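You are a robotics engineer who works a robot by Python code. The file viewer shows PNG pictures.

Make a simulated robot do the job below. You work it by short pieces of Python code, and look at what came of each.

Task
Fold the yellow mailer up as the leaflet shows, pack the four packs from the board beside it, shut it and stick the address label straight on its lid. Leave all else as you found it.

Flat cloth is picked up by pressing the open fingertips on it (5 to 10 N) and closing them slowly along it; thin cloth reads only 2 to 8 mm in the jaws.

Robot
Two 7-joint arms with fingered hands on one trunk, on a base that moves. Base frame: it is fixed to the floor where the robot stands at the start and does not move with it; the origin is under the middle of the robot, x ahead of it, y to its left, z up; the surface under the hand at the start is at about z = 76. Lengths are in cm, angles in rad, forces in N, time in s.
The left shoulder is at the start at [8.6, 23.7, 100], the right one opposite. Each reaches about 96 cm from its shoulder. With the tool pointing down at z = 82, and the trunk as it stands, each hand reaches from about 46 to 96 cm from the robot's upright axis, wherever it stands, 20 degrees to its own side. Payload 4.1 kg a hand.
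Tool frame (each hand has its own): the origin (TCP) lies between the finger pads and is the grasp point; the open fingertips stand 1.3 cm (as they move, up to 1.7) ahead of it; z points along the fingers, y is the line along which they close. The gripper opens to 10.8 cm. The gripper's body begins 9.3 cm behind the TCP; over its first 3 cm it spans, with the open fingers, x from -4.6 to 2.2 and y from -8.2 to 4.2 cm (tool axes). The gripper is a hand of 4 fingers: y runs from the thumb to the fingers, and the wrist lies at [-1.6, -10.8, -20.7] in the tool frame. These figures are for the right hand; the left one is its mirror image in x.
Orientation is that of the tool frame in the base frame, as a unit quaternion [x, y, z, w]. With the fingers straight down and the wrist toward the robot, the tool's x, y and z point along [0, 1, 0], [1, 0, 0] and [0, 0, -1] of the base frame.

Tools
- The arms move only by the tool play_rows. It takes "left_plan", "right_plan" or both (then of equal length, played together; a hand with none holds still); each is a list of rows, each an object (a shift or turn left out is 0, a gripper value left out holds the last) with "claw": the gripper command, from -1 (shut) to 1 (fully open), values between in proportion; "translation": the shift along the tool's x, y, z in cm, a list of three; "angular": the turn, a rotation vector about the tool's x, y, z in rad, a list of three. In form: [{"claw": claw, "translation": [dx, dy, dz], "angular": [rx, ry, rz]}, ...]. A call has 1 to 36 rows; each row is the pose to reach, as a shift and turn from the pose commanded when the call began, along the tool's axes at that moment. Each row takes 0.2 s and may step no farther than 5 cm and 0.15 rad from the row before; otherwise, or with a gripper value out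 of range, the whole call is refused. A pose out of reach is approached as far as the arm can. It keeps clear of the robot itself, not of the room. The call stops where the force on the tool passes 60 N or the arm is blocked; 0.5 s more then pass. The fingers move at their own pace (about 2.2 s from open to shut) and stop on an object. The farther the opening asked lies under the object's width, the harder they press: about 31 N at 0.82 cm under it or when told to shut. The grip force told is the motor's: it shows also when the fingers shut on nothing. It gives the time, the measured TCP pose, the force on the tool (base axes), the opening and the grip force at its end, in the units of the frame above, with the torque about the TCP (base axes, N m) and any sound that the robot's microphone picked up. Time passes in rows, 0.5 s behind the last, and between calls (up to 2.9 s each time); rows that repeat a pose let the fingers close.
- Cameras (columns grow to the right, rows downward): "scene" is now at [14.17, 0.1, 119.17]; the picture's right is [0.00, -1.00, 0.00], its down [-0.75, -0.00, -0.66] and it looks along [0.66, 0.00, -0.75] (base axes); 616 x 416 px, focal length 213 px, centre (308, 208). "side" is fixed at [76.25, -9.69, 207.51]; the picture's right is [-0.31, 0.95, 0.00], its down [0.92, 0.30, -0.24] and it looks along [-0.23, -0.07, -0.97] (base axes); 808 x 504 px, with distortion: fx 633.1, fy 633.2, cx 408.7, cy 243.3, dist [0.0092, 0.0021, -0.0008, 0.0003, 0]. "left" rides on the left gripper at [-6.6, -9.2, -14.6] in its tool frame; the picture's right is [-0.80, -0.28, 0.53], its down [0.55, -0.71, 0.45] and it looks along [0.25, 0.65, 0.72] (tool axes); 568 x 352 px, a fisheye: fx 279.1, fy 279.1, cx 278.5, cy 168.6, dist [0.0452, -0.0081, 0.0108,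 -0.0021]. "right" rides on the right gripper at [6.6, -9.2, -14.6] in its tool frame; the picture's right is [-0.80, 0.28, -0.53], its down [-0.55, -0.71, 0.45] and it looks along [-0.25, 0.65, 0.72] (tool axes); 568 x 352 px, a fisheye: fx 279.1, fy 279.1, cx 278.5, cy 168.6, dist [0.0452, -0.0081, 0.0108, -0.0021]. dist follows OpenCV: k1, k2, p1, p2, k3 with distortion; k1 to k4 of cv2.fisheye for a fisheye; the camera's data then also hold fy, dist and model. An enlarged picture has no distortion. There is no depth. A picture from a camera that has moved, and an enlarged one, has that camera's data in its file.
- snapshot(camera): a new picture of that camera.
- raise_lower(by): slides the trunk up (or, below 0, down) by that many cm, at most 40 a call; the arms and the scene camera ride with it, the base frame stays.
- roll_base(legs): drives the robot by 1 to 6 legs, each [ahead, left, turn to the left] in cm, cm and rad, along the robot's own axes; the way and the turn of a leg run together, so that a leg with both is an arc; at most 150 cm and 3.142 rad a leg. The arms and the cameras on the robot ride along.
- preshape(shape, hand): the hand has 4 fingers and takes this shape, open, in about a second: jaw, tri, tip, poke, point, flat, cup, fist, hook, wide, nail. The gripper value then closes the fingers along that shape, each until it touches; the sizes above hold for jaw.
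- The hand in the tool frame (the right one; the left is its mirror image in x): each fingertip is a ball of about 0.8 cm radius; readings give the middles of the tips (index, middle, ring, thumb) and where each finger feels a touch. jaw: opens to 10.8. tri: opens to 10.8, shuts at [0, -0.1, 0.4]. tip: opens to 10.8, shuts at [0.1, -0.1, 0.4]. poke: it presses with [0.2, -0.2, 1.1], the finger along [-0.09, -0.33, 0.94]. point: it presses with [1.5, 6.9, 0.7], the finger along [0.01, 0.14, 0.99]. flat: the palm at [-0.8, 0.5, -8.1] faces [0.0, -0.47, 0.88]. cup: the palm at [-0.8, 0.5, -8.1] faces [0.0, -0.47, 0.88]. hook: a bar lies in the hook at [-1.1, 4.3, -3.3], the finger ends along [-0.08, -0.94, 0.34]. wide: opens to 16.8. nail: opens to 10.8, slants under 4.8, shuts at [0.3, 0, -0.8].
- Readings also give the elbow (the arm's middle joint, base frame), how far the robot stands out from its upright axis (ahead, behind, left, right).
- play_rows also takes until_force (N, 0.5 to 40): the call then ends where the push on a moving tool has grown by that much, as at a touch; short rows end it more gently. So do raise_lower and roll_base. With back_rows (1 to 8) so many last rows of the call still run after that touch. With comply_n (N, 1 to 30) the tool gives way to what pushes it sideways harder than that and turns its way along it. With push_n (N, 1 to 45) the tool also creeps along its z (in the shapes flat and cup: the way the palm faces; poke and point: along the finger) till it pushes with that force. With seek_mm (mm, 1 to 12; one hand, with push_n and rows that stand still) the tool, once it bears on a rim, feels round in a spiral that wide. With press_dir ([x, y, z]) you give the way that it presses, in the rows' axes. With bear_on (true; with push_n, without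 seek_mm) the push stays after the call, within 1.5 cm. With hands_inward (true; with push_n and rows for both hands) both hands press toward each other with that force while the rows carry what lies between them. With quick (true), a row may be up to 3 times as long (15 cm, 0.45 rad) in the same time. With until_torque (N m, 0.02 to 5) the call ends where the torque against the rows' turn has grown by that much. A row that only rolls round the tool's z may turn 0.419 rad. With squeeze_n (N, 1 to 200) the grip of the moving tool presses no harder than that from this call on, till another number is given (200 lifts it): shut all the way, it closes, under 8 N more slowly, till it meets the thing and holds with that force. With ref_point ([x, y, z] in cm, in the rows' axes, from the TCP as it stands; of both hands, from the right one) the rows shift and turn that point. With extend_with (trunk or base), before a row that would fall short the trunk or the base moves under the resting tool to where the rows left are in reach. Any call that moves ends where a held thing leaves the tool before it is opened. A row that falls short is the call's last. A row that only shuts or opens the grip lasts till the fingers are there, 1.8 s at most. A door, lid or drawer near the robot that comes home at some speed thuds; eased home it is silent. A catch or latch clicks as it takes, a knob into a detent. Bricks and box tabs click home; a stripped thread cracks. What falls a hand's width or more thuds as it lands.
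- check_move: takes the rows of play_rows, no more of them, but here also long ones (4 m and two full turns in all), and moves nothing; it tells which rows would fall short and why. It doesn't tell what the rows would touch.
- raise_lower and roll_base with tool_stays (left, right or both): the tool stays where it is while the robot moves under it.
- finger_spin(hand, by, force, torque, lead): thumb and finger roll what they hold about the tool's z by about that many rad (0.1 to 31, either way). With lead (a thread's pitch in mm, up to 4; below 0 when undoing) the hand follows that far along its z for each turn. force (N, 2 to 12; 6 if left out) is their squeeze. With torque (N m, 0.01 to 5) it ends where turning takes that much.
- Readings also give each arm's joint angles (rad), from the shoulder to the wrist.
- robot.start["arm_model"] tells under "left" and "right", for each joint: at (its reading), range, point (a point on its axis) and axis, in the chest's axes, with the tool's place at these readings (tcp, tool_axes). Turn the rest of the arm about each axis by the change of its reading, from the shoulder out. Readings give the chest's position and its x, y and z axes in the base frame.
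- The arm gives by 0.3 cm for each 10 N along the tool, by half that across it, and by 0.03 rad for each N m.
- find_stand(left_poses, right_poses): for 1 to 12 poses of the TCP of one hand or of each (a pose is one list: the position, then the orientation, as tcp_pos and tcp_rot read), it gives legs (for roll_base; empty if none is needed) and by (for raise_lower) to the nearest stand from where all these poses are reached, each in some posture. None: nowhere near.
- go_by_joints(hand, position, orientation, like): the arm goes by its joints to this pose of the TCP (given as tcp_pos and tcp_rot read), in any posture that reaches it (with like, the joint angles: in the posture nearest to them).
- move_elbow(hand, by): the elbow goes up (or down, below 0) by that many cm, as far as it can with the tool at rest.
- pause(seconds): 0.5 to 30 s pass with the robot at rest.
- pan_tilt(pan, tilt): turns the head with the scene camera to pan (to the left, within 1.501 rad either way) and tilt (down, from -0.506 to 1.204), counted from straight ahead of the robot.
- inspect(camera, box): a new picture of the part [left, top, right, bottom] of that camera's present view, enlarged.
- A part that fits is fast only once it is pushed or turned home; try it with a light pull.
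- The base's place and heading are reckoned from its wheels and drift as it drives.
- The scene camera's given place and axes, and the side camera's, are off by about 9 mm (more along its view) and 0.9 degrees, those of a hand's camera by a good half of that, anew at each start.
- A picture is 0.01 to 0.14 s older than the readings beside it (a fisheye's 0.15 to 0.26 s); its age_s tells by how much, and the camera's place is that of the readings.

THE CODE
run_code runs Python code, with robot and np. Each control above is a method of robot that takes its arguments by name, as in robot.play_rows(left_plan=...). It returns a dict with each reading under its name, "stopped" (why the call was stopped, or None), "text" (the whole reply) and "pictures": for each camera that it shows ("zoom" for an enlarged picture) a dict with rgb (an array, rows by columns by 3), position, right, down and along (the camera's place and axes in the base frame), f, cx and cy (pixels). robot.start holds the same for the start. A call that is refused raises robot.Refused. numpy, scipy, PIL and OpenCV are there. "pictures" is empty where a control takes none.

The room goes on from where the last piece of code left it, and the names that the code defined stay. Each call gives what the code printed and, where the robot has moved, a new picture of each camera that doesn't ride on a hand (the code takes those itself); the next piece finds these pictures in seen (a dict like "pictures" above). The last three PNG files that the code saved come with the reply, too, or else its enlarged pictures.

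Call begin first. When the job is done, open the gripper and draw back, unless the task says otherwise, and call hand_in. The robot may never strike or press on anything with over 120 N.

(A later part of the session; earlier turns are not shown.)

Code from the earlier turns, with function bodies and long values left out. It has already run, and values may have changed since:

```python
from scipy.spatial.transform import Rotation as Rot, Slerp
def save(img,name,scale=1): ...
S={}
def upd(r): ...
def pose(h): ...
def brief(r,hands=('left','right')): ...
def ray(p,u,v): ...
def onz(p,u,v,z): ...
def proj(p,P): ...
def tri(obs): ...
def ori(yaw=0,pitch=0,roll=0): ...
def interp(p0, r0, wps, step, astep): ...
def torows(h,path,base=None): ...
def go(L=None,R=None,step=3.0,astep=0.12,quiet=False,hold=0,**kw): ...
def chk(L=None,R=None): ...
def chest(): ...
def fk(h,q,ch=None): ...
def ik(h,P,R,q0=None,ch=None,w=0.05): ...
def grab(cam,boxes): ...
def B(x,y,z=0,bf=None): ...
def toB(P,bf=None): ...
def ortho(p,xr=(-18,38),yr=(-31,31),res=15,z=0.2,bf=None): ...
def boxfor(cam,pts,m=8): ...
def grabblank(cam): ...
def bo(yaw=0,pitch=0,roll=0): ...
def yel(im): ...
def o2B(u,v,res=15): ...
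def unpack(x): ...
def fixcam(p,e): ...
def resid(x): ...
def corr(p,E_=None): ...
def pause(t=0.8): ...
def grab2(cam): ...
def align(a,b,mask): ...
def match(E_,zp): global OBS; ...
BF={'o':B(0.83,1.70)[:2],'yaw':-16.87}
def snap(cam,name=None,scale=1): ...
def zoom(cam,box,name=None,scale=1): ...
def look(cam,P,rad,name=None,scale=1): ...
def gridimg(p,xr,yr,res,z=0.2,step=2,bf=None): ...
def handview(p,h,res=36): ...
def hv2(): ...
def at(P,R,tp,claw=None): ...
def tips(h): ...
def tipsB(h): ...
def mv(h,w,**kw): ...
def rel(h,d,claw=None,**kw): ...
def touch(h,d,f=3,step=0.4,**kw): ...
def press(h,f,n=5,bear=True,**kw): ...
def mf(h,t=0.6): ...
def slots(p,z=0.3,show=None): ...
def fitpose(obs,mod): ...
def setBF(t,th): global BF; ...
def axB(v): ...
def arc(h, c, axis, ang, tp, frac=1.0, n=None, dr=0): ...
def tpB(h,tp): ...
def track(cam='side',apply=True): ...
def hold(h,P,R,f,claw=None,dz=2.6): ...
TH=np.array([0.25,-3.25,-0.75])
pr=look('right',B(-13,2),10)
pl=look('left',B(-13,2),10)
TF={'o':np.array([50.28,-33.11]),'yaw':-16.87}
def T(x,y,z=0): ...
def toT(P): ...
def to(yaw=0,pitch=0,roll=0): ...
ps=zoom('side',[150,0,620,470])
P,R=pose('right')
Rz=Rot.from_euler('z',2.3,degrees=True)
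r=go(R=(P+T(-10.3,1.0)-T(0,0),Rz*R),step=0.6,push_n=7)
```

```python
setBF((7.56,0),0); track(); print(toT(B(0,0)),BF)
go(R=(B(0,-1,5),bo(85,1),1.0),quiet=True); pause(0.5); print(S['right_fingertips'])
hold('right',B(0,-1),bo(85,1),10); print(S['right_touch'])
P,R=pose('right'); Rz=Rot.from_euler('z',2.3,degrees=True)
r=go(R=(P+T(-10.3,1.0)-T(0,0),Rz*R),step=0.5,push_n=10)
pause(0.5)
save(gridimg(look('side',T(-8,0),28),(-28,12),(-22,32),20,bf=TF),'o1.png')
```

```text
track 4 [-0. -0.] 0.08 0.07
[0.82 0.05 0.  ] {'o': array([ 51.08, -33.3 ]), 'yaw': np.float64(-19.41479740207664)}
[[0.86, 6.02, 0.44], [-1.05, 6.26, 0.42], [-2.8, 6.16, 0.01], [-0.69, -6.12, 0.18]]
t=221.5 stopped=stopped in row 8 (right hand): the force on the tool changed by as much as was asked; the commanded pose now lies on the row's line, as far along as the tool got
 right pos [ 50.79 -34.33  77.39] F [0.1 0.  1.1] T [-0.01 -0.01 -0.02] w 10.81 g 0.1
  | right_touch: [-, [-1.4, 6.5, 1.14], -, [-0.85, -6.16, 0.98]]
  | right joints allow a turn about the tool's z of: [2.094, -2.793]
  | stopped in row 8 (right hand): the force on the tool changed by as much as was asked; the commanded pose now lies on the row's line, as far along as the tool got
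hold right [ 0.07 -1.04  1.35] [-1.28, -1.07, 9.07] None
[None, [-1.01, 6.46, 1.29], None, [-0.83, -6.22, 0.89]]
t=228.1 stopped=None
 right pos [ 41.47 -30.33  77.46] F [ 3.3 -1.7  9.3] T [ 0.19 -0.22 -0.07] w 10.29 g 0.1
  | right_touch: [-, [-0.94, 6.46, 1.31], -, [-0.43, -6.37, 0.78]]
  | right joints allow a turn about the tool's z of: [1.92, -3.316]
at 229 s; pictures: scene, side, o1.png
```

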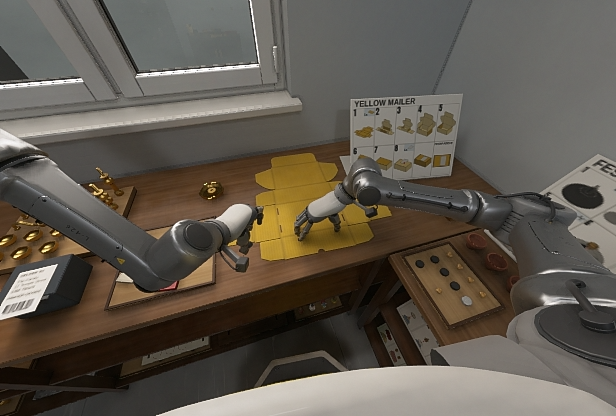

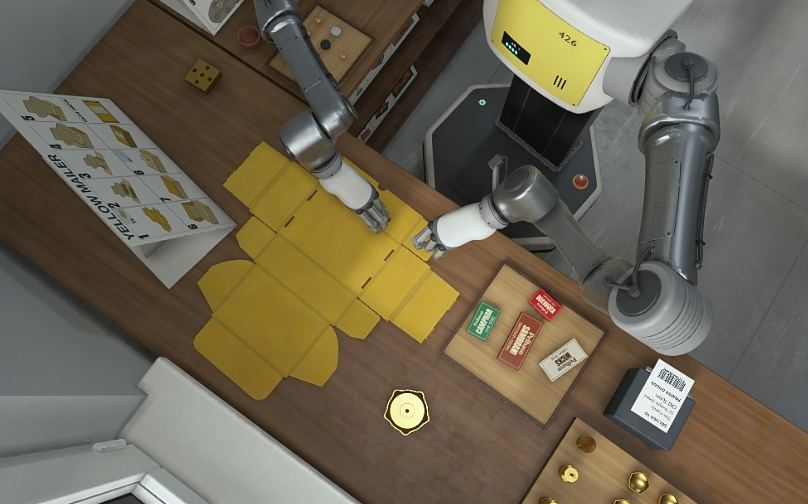

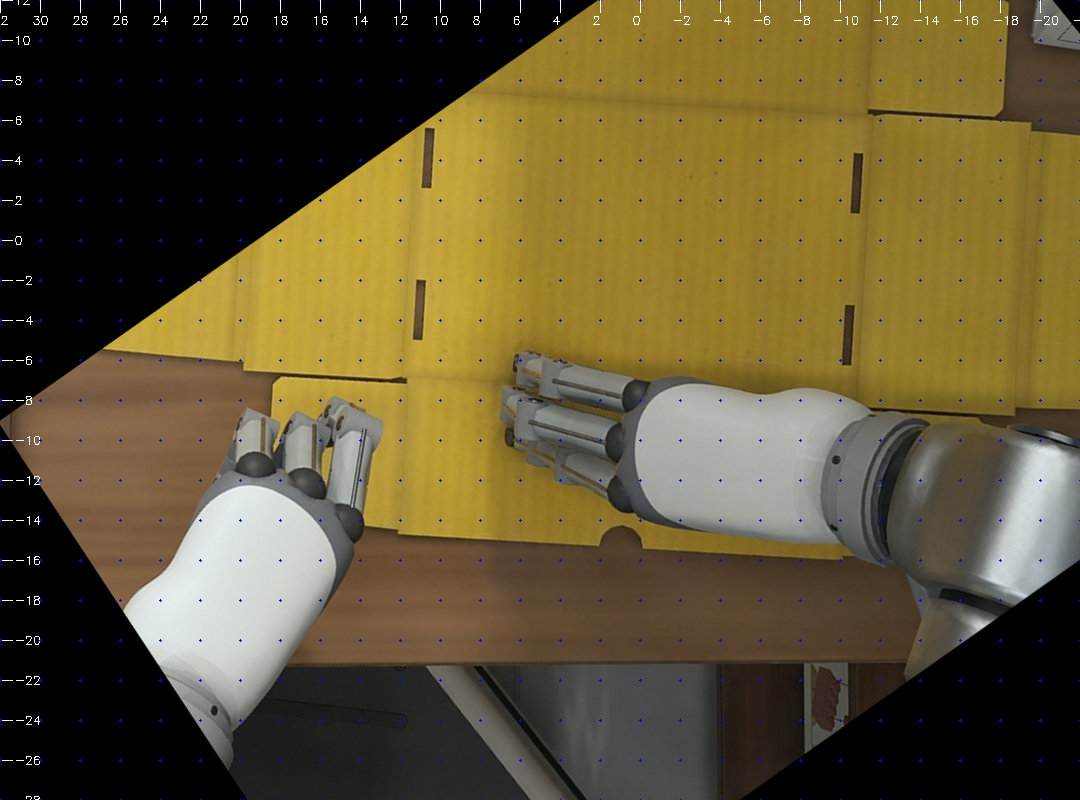

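```python
rel('right',(0,0,6),quiet=True)
upd(robot.preshape(shape='point',hand='right')); pause(0.5); print(S['right_fingertips'])
track(); print(toT(B(0,0)),BF['yaw']-TF['yaw'])
PTR=np.array(S['right_fingertips'][0])
Rr=bo(50,32)
go(R=at(B(0,0,3),Rr,PTR),quiet=True); print(tipsB('right'),S['right_elbow'])
r=touch('right',(0,0,-3),4,0.25); print(tipsB('right')[0],mf('right'))
rel('right',(0,0,-0.1),quiet=True); print(mf('right'))
P,R=pose('right')
r=go(R=(P+T(-4,0.3)-T(0,0),R),step=0.5); print(mf('right'))
save(gridimg(look('side',T(-4,0),30),(-28,12),(-22,32),16,bf=TF),'o1.png')
```

```text
[[1.42, 6.32, 0.27], [-1.08, -0.79, -5.7], [-2.78, -1.12, -6.79], [1.08, 3.43, -2.93]]
track 4 [-1.11  0.03] -0.88 0.06
[-0.28  0.13  0.  ] -3.4217380317530655
[[ -0.1   -0.04   3.03]
 [ -4.21  -8.82   4.61]
 [ -3.35 -10.43   5.08]
 [ -2.51  -3.43   4.21]] [-4.64, -55.34, 88.15]
t=236.3 stopped=stopped in row 10 (right hand): the force on the tool changed by as much as was asked; the commanded pose now lies on the row's line, as far along as the tool got
 right pos [ 45.86 -36.86  74.2 ] F [-0.2 -1.5  2.2] T [0.05 0.   0.  ] w 0.00 g 0.0
  | right_touch: [-, -, -, [0.55, 0.31, -2.69]]
  | right joints allow a turn about the tool's z of: [1.571, -0.175]
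  | stopped in row 10 (right hand): the force on the tool changed by as much as was asked; the commanded pose now lies on the row's line, as far along as the tool got
[-0.11 -0.03  1.32] [ 0.27 -0.42  1.81]
[ 0.59 -0.54  1.91]
t=239.9 stopped=None
 right pos [ 42.19 -35.35  74.19] F [ 1.5 -0.1  2. ] T [-0.01  0.05  0.  ] w 0.00 g 0.0
  | right_touch: [-, -, -, [0.5, 0.27, -2.6]]
  | right joints allow a turn about the tool's z of: [1.396, -0.175]
[ 0.89 -0.3   2.88]
at 241 s; pictures: scene, side, o1.png
```

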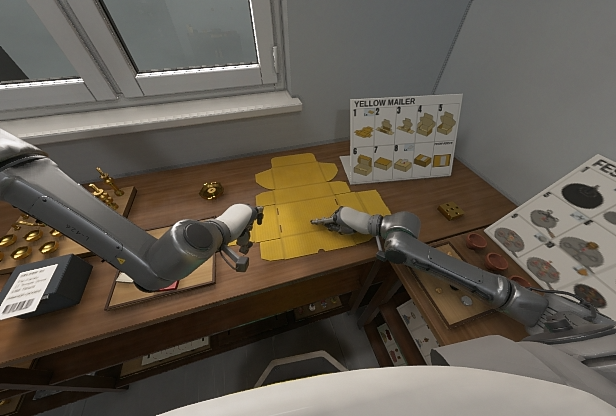

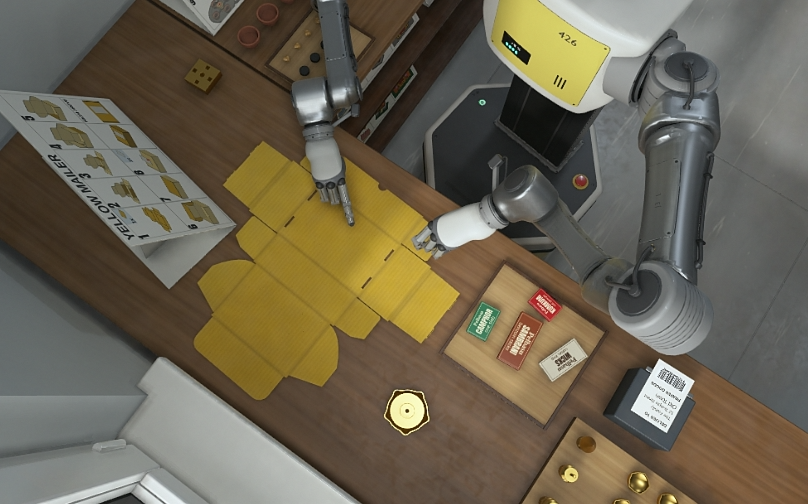

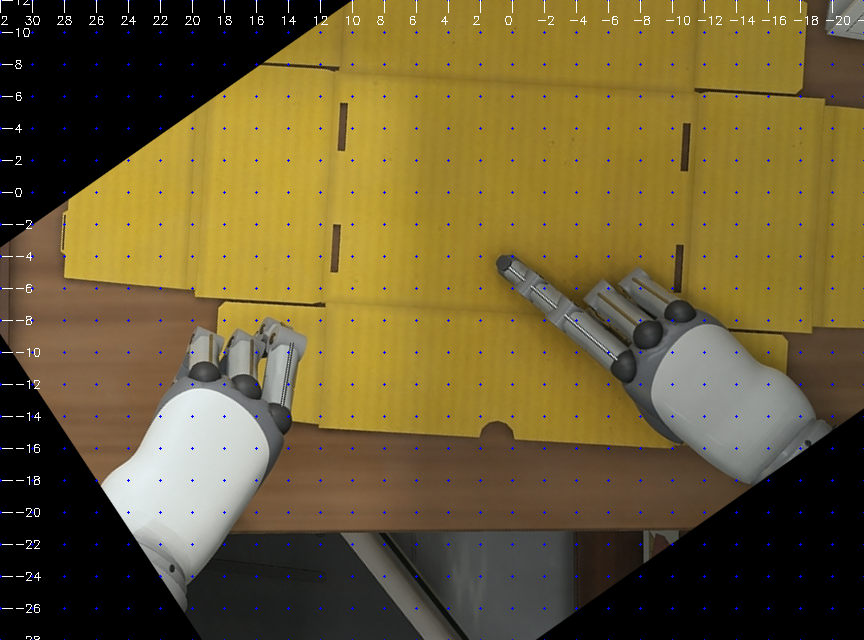

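```python
rel('right',(0,0,4),quiet=True)
r=upd(robot.raise_lower(by=8))
Rr=bo(50,20)
go(R=at(B(0,0,3),Rr,PTR),quiet=True); print(tipsB('right'),S['right_elbow'])
r=touch('right',(0,0,-3),4,0.25); print(tipsB('right')[0],mf('right'))
rel('right',(0,0,-0.1),quiet=True); print(mf('right'))
P,R=pose('right')
r=go(R=(P+T(-4,0.3)-T(0,0),R),step=0.5); print(mf('right'),S['right_elbow'])
save(gridimg(look('side',T(-4,0),30),(-28,12),(-22,32),16,bf=TF),'o1.png')
```

```text
[[ 0.09 -0.08  2.94]
 [-3.68 -8.45  6.41]
 [-2.75 -9.99  7.01]
 [-2.13 -3.18  4.91]] [-2.26, -54.39, 94.72]
t=247.2 stopped=stopped in row 12 (right hand): the force on the tool changed by as much as was asked; the commanded pose now lies on the row's line, as far along as the tool got
 right pos [ 45.66 -37.15  74.75] F [ 0.  -0.1 -0.4] T [-0.03 -0.02  0.02] w 10.34 g 0.2
  | right joints allow a turn about the tool's z of: [1.571, -4.712]
  | stopped in row 12 (right hand): the force on the tool changed by as much as was asked; the commanded pose now lies on the row's line, as far along as the tool got
[0.33 0.39 1.31] [-0.02 -0.25 -0.33]
[-0.23  0.01  0.06]
t=250.9 stopped=None
 right pos [ 41.77 -35.77  74.75] F [ 0.1  0.8 -0.3] T [0.01 0.04 0.03] w 10.34 g 0.2
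  | right joints allow a turn about the tool's z of: [1.396, -4.712]
[ 0.31 -0.02  0.1 ] [-5.67, -52.92, 93.21]
at 252 s; pictures: scene, side, o1.png
```

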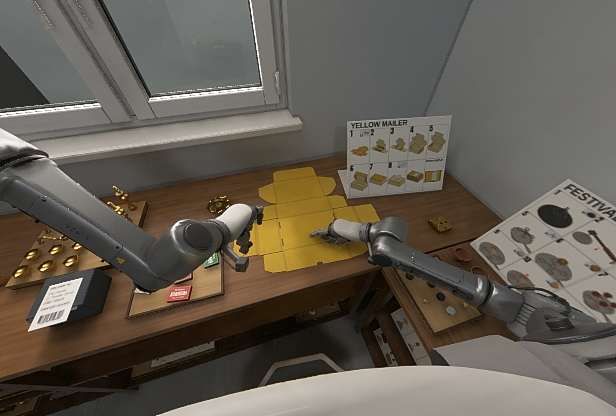

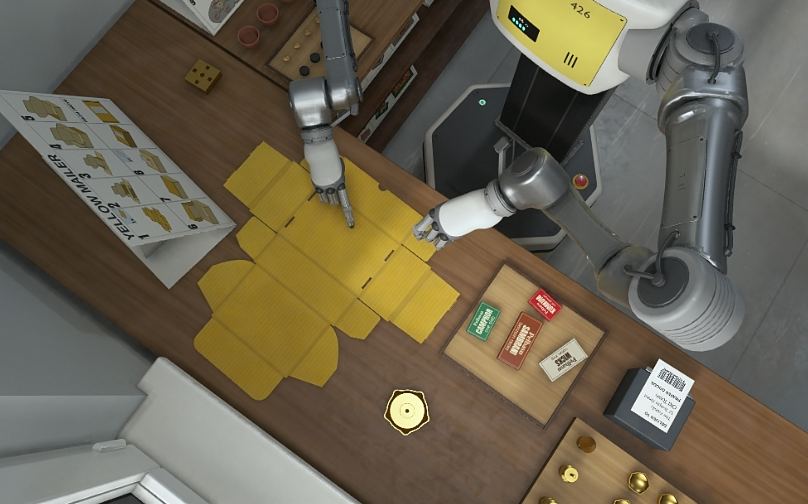

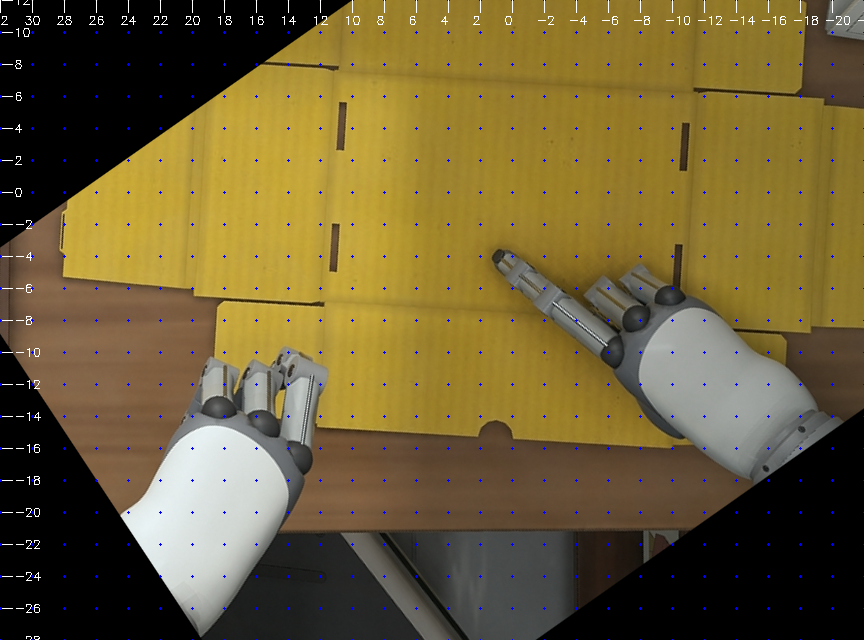

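```python
print(S['right_fingertips'],tipsB('right')[0],S['right_shape'])
rel('right',(4,0,0.3),quiet=True)
for i in range(6):
    r=rel('right',(0,0,-0.2),step=0.1,quiet=True); f=mf('right',0.5); print(f,tipsB('right')[0],S['right_fingertips'][0],r.get('right_touch'),S['right_width'])
    if f[2]>4: break
look('left',tips('right')[0]+[0,0,2],8,'z1.png',1.3);
```

```text
[[1.46, 6.82, -0.11], [-1.08, -0.79, -6.03], [-2.78, -1.12, -6.79], [1.13, 3.42, -2.89]] [-3.77  0.27  1.2 ] point
[ 0.22  0.02 -0.53] [0.18 0.27 1.22] [1.46, 6.82, -0.11] None 10.34
[-0.04  0.32  0.44] [0.14 0.45 1.01] [1.54, 6.79, 0.06] [[1.51, 6.61, 0.64], None, None, None] 0.0
[-0.    0.06  1.67] [0.08 0.24 0.94] [1.57, 6.81, -0.07] [[1.61, 6.56, 0.51], None, None, None] 0.0
[-0.3  -1.19  5.41] [0.31 0.25 0.84] [1.46, 6.85, -0.03] [[1.49, 6.7, 0.46], None, None, None] 0.0
at 257 s; pictures: scene, side, z1.png
```

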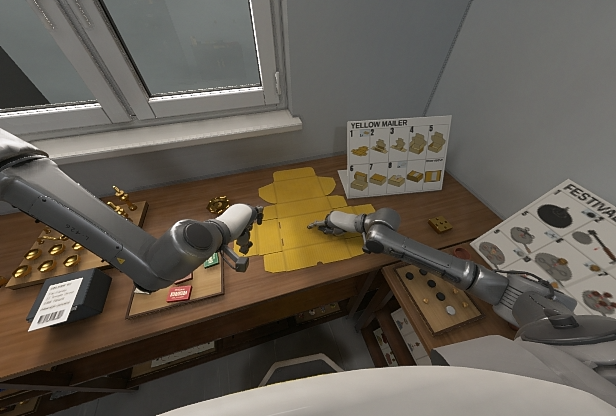

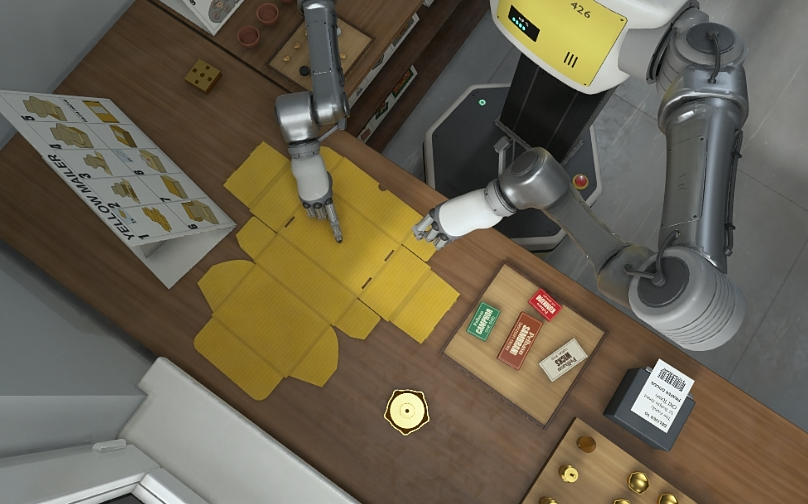

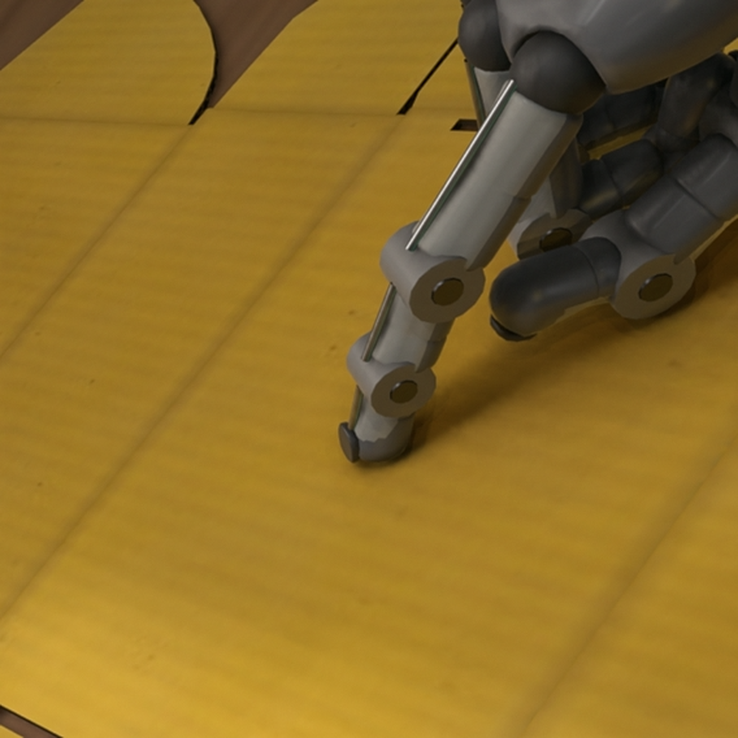

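```python
for k in range(2):
    P,R=pose('right')
    r=go(R=(P+T(-4.8,0.2)-T(0,0),Rot.from_euler('z',1.7,degrees=True)*R),step=0.5); print(mf('right'),S['right_elbow'],tipsB('right')[0])
save(gridimg(look('side',T(-8,0),30),(-28,12),(-22,32),16,bf=TF),'o1.png')
```

```text
t=259.7 stopped=None
 right pos [ 41.16 -35.69  74.49] F [ 1.5 -0.5  4.8] T [ 0.3  -0.21 -0.12] w 0.00 g 0.0
  | right_touch: [[1.45, 6.54, 0.53], -, -, -]
  | right joints allow a turn about the tool's z of: [1.571, -4.712]
[1.49 0.01 4.85] [-6.33, -53.55, 94.17] [-4.71  0.37  0.89]
t=262.7 stopped=None
 right pos [ 36.57 -34.1   74.44] F [ 1.3 -0.7  5.6] T [ 0.24 -0.2  -0.13] w 10.38 g 0.1
  | right_touch: [[1.43, 6.5, 0.47], -, -, -]
  | right joints allow a turn about the tool's z of: [1.396, -4.712]
[ 1.17 -0.4   5.16] [-10.37, -53.51, 94.79] [-9.61  0.1   0.84]
at 263 s; pictures: scene, side, o1.png
```

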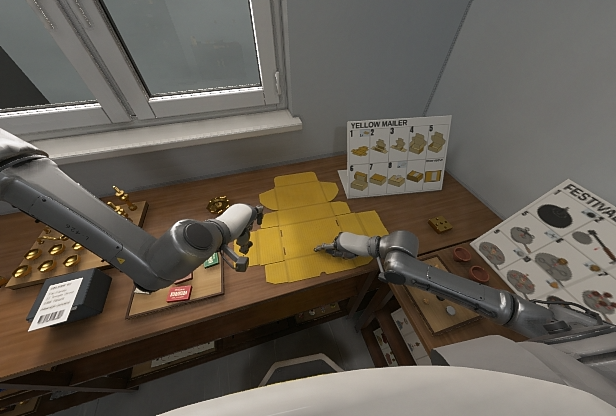

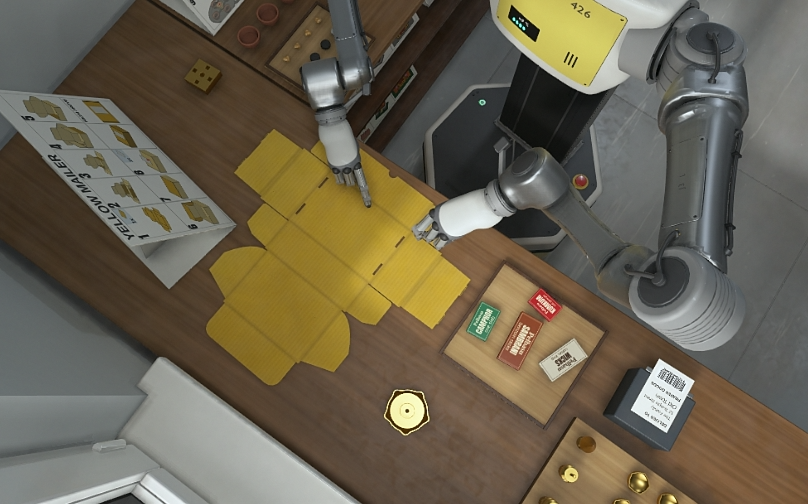

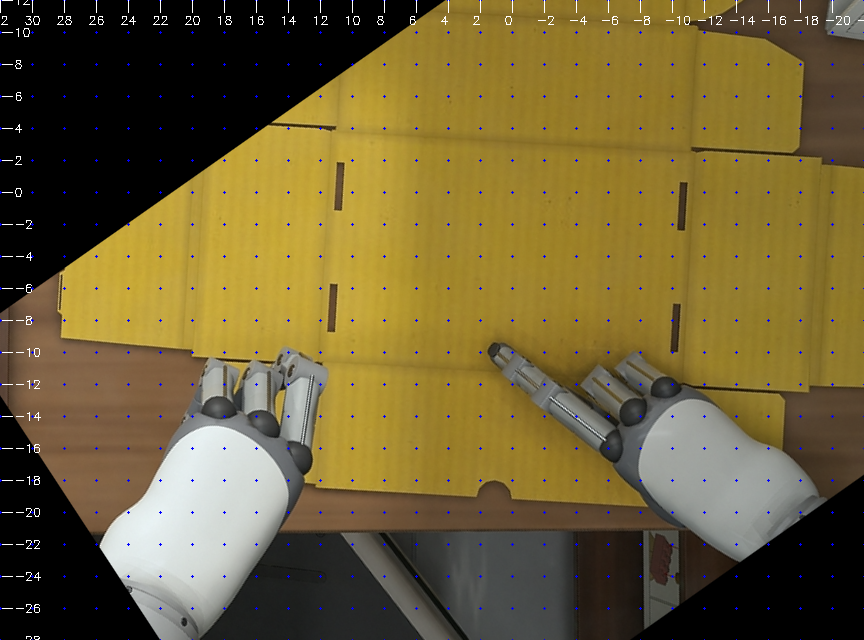

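```python
rel('right',(0,0,7),quiet=True)
upd(robot.preshape(shape='poke',hand='right')); upd(robot.preshape(shape='poke',hand='left')); pause(0.5)
setBF((-3.7,0),0); track(); print(toT(B(0,0)),BF['yaw']-TF['yaw'])
PK={h:np.array(S[h+'_fingertips'][0]) for h in('left','right')}; print(PK)
Rl,Rr=bo(-20,20),bo(15,20)
go(L=at(B(8.8,22.5,4),Rl,PK['left']),R=[at(B(2,-15,7),Rr,PK['right']),at(B(8.6,-22.5,4),Rr,PK['right'])]); pause(0.5)
print(S['left_elbow'],S['right_elbow'],tipsB('left')[0],tipsB('right')[0])
```

```text
track 4 [-0.06 -0.01] 0.08 0.1
[-4.04  0.34  0.  ] -3.346390460092337
{'left': array([-0.19,  0.03,  0.41]), 'right': array([ 0.35, -0.13,  0.33])}
t=270.7 stopped=None
 left pos [ 62.74 -13.22  80.35] F [ 0.1 -0.5  0.7] T [0.01 0.01 0.03] w 0.00 g 0.1
 right pos [ 46.64 -56.06  80.35] F [ 0.   0.8 -0.1] T [ 0.02  0.   -0.01] w 0.00 g 0.0
  | left joints allow a turn about the tool's z of: [5.934, -1.745]
  | right joints allow a turn about the tool's z of: [4.014, -4.887]
[55.6, 24.03, 118.14] [-4.19, -51.59, 92.12] [ 8.99 22.59  3.95] [  8.48 -22.56   3.98]
at 271 s; pictures: scene, side, 452_zoom.png
```

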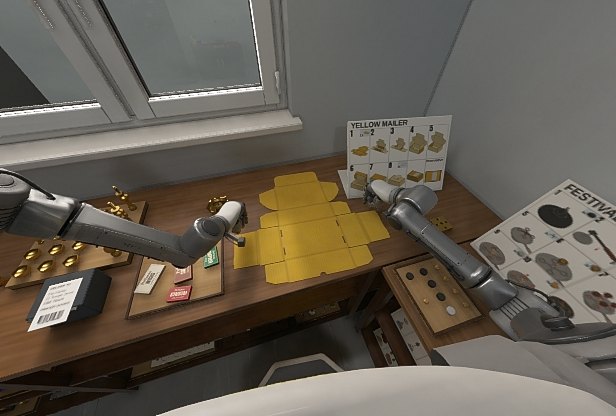

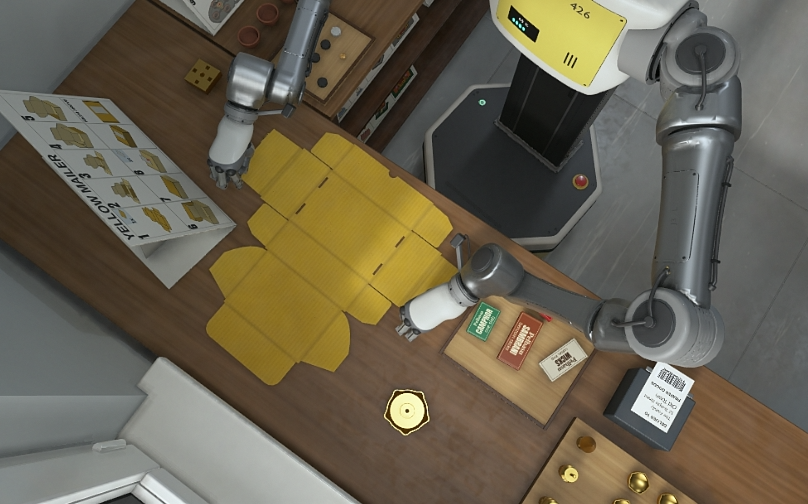

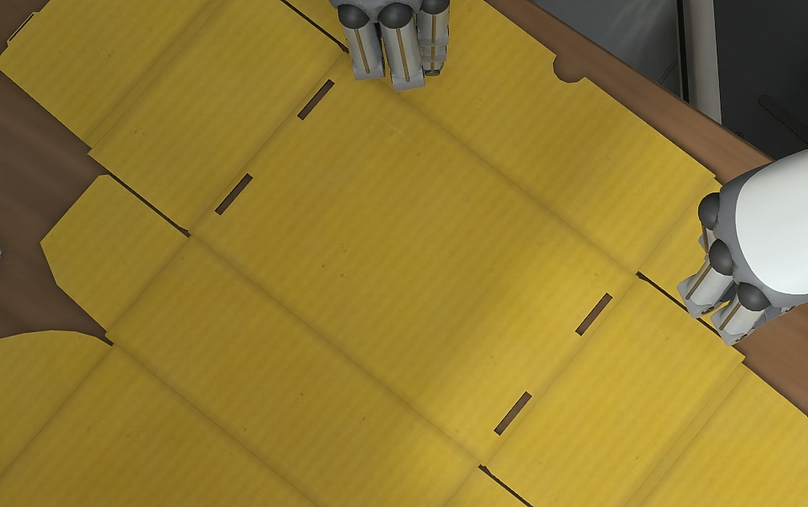

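```python
def brief(r,hands=('left','right')):
    st=r.get('stopped'); st=None if not st else st[:110]
    s='t=%.1f stopped=%s'%(r.get('clock',-1),st)
    for h in hands:
        if h+'_tcp_pos' in r:
            s+='\n %s B%s F %s w %.2f g %.1f el %s'%(h,toB(r[h+'_tcp_pos']),np.array(r[h+'_force']),r[h+'_width'],r[h+'_grip_force'],np.array(r[h+'_elbow']).round(0))
            if r.get(h+'_touch'): s+=' touch %s'%r[h+'_touch']
    known=('clock','left_','right_','trunk','robot x','stands','chest','head','left joints allow','right joints allow','stopped in row')
    for l in r['text'].split('\n'):
        if not l.startswith(known): s+='\n  | '+l
    print(s)
for h in('left','right'):
    rel(h,(0,0,-2.2),quiet=True); touch(h,(0,0,-2),2,0.15); print(mf(h),tipsB(h)[0])
Pl,Rl=pose('left'); Pr,Rr=pose('right')
r=go(L=[(Pl+(T(-9.5,0)-T(0,0))*k/20,Rl) for k in range(1,21)],R=[(Pr+(T(-5.55,0)-T(0,0))*k/20,Rr) for k in range(1,21)])
go(L=(pose('left')[0]+[0,0,8],Rl),R=(pose('right')[0]+[0,0,8],Rr),quiet=True); pause(0.5)
setBF(toB(T(-10.2,0.3))[:2],TF['yaw']+1-BF['yaw']); track(); print(toT(B(0,0)),BF['yaw']-TF['yaw'])
save(gridimg(look('side',T(-8,0),34),(-28,12),(-30,34),16,bf=TF),'o1.png')
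```

```text
t=274.2 stopped=stopped in row 9 (left hand): the force on the tool changed by as much as was asked; the commanded pose now li
 left B[ 8.83 22.69  0.96] F [1.  1.2 0.2] w 0.00 g 0.1 el [ 55.  24. 116.]
[ 0.12 -0.05  0.2 ] [ 8.92 22.46  0.6 ]
t=278.2 stopped=stopped in row 11 (right hand): the force on the tool changed by as much as was asked; the commanded pose now 
 right B[  8.82 -23.03   0.85] F [ 0.7 -0.1  1. ] w 0.00 g 0.0 el [ -4. -51.  91.] touch [[0.36, -0.08, 0.99], None, None, None]
[0.29 0.5  0.66] [  8.85 -22.72   0.57]
t=284.0 stopped=None
 left B[-0.78 22.27  1.08] F [ 0.2  0.2 -0.4] w 0.00 g 0.0 el [ 54.  25. 114.]
 right B[  3.19 -23.28   0.98] F [-0.8  0.2  0.4] w 0.00 g 0.0 el [-10. -50.  91.] touch [[0.43, 0.69, 1.32], None, None, None]
track 4 [-0.24 -0.49] 0.47 0.06
[-10.43  -0.19   0.  ] 1.472854958708803
at 286 s; pictures: scene, side, o1.png
```

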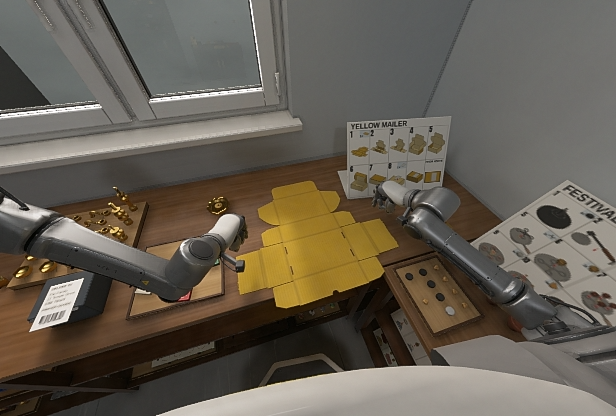

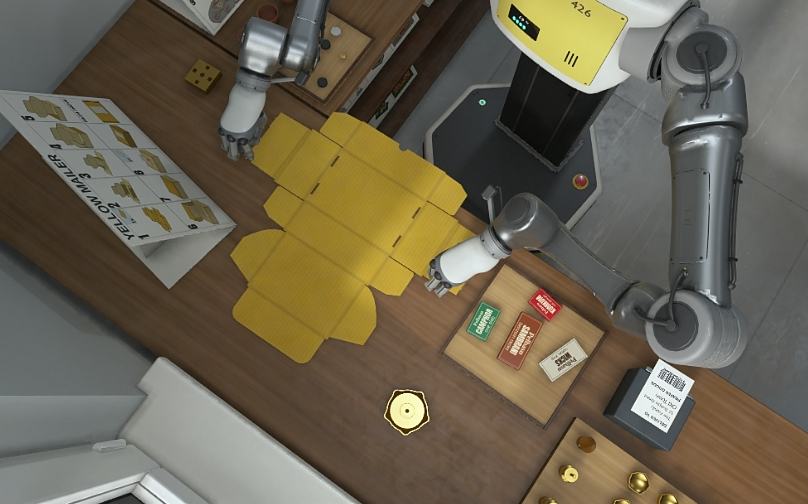

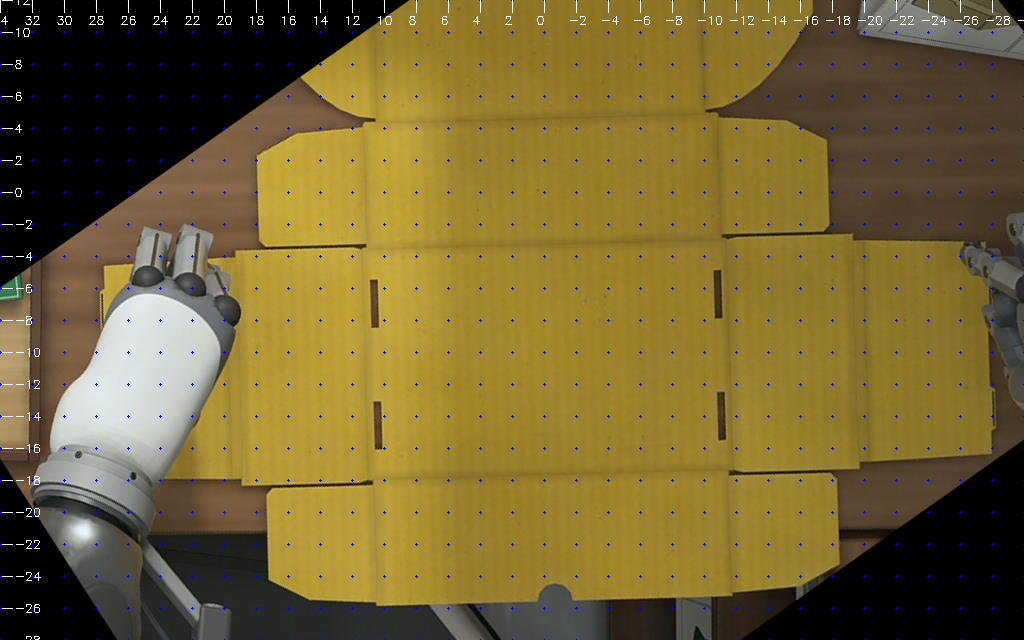

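```python
upd(robot.preshape(shape='jaw',hand='right')); upd(robot.preshape(shape='nail',hand='left'))
Rl=bo(-45,25); TH=np.array([0.25,-3.2,-0.78])
c=chk(L=[at(B(-18,12,6),Rl,TH),at(B(-18,12,-1.4),Rl,TH),at(B(-13.4,8,-1.4),Rl,TH)],R=(B(2.5,-4,5),bo(75,1)))
go(L=at(B(-18,12,8),Rl,TH,-0.1),R=(B(2.5,-4,5),bo(75,1),1.0))
hold('right',B(2.5,-4),bo(75,1),15)
go(L=[at(B(-18,12,-1.5),Rl,TH),at(B(-13.4,8,-1.5),Rl,TH)],step=1.0,until_force=4); pause(0.5); print(tipsB('left'))
look('left',tips('left')[3],8,'z1.png',1.3);
```

```text
Traceback (most recent call last):
  File "code49", line 4, in <module>
    c=chk(L=[at(B(-18,12,6),Rl,TH),at(B(-18,12,-1.4),Rl,TH),at(B(-13.4,8,-1.4),Rl,TH)],R=(B(2.5,-4,5),bo(75,1)))
  File "code5", line 44, in chk
    r=robot.check_move(**a); print(r['text']); return r
Refused: give rows for one hand, or as many for the one as for the other
at 288 s; pictures: scene, side
```

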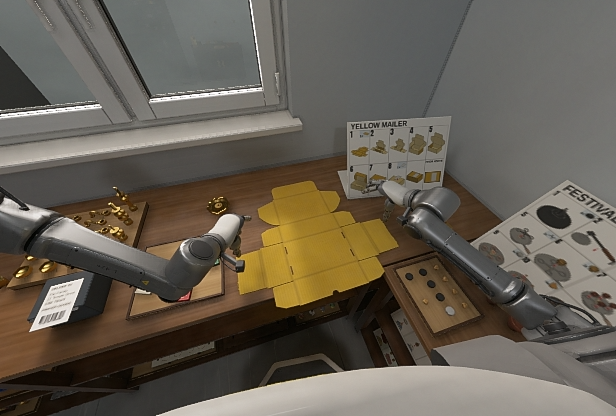

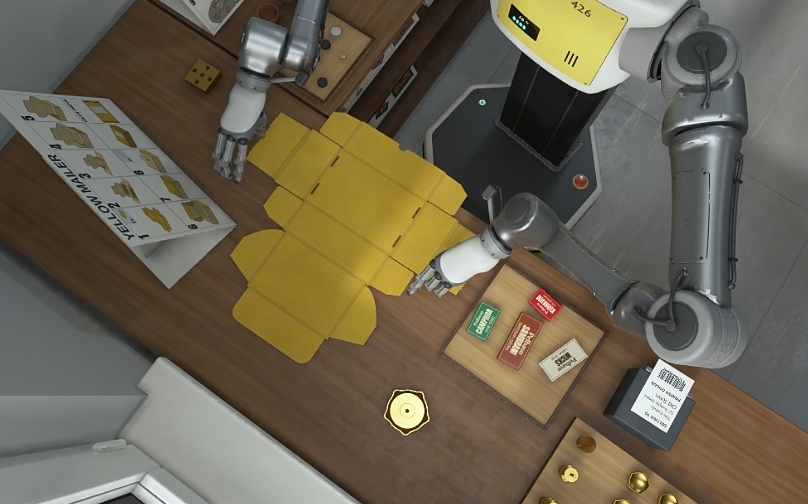

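```python
def ok(h,w):
    if isinstance(w,tuple): w=[w]
    r=robot.check_move(**{h+'_plan':torows(h,[(np.array(x[0],float),x[1],None) for x in w])})
    good='every row is in reach' in r['text']
    if not good: print(r['text'].split('\n')[0])
    return good
Rl=bo(-45,25); TH=np.array([0.25,-3.2,-0.78])
if ok('left',[at(B(-18,12,8),Rl,TH),at(B(-18,12,-1.5),Rl,TH),at(B(-13.4,8,-1.5),Rl,TH)]):
    go(L=at(B(-18,12,8),Rl,TH,-0.1),R=(B(2.5,-4,5),bo(75,1),1.0))
    hold('right',B(2.5,-4),bo(75,1),15)
    go(L=[at(B(-18,12,-1.5),Rl,TH),at(B(-13.4,8,-1.5),Rl,TH)],step=1.0,until_force=4); pause(0.5); print(tipsB('left'))
    look('left',tips('left')[3],8,'z1.png',1.3);
```

```text
t=290.3 stopped=None
 left B[-16.03   9.76   8.38] F [ 0.2 -0.5  1. ] w 4.70 g 0.0 el [49. 16. 99.]
 right B[ 2.35 -3.93  4.96] F [0.2 0.5 0.2] w 10.73 g 0.1 el [  5. -59. 102.]
t=293.1 stopped=stopped in row 8 (right hand): the force on the tool changed by as much as was asked; the commanded pose now l
 right B[ 2.56 -3.94  1.39] F [0.5 0.  0. ] w 10.73 g 0.1 el [  5. -58. 101.] touch [None, [-1.41, 6.46, 1.33], None, None]
hold right [ 2.53 -3.91  1.36] [-2.36, -1.31, 13.8] None
t=300.0 stopped=stopped in row 12 (left hand): the force on the tool changed by as much as was asked; the commanded pose now l
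 left B[-15.56   9.38  -0.87] F [-0.5  0.7  0.6] w 4.86 g 0.0 el [47. 18. 96.] touch [[-0.31, 3.24, 0.24], None, None, None]
[[-13.69   7.47   1.16]
 [-16.59  11.91   3.57]
 [-15.89  13.63   4.22]
 [-17.72  11.88  -1.4 ]]
at 301 s; pictures: scene, side, z1.png
```

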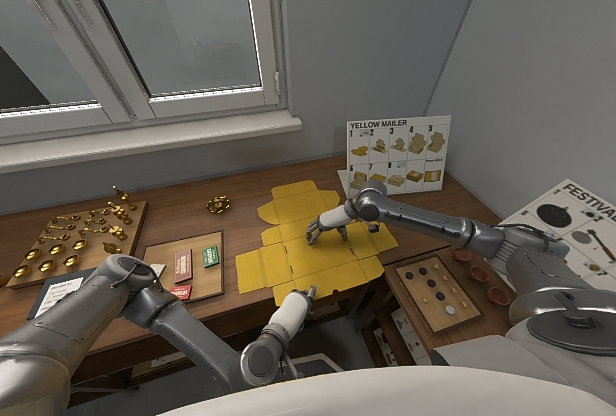

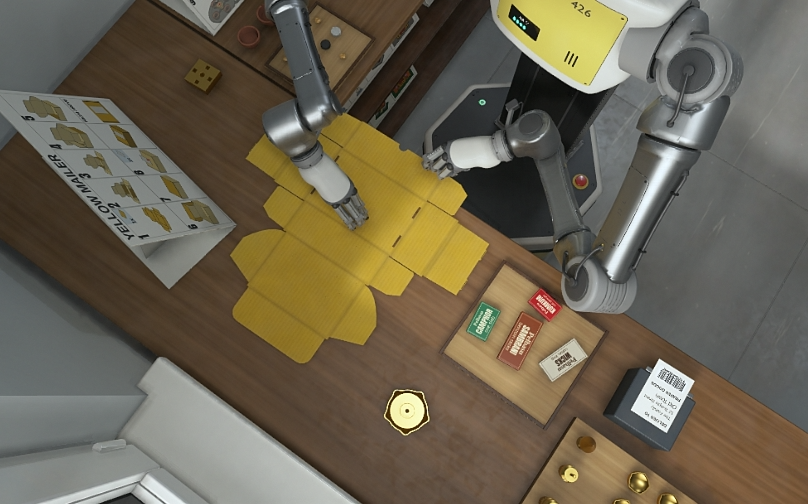

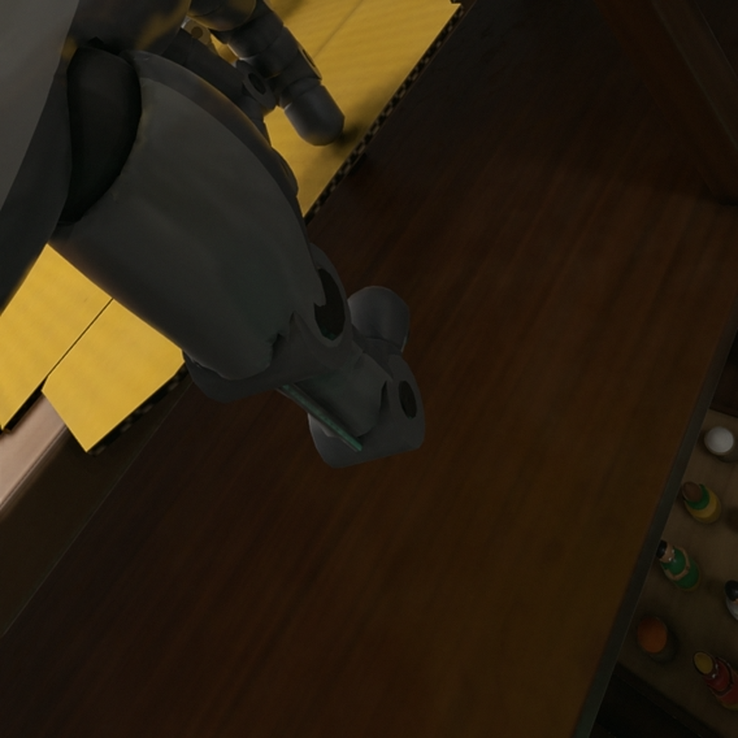

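```python
TH=np.array(S['left_fingertips'][3])
go(L=[at(B(-17.7,11.9,-1.0),Rl,TH),at(B(-13.9,8,-1.0),Rl,TH)],step=0.8,until_force=4); print(tipsB('left'))
def wallpt(th,r,y,off=0.9,x0=-7.2,sg=-1):
    a=np.radians(th); return B(x0+sg*(r*np.cos(a)+off*np.sin(a)),y,0.2+r*np.sin(a)-off*np.cos(a))
def tang(f,th,sg=-1):
    a=np.radians(th); return -sg*f[0]*np.sin(a)+f[2]*np.cos(a)
for th0,th1 in((0,10),(10,20),(20,30),(30,45),(45,60)):
    w=[at(wallpt(t,6.7,8),bo(-45+t*0.25,25-t*0.2),TH) for t in np.linspace(th0,th1,5)[1:]]
    r=go(L=w,quiet=True); f=mf('left',0.8); print(th1,f,round(tang(f,th1),2),tipsB('left')[3],S.get('left_touch'))
look('right',tips('left')[3],14,'z1.png',1.3);
```

```text
t=304.1 stopped=None
 left B[-11.7    5.49  -0.61] F [-1.6  0.  -0.2] w 4.94 g 0.1 el [48. 15. 97.] touch [None, None, None, [0.89, -4.47, -2.71]]
[[ -9.9    3.62   1.42]
 [-12.73   8.01   3.84]
 [-12.04   9.72   4.48]
 [-13.93   7.89  -1.26]]
10 [-1.06 -0.01 -2.27] -2.42 [-13.89   7.94   0.51] [None, None, None, [0.36, -3.41, -1.96]]
20 [ 0.59 -0.02 -3.29] -2.89 [-13.83   7.98   1.53] [None, None, None, [0.33, -2.91, -1.51]]
30 [-1.78  0.78 -3.34] -3.78 [-13.36   8.03   2.61] [None, None, None, [0.29, -2.79, -1.35]]
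45 [-2.33  1.31 -3.74] -4.29 [-12.68   7.86   4.37] [None, None, None, [0.47, -2.75, -1.32]]
60 [-2.65  1.98 -3.12] -3.86 [-11.23   7.84   5.66] [None, None, None, [0.33, -2.56, -1.14]]
at 314 s; pictures: scene, side, z1.png
```

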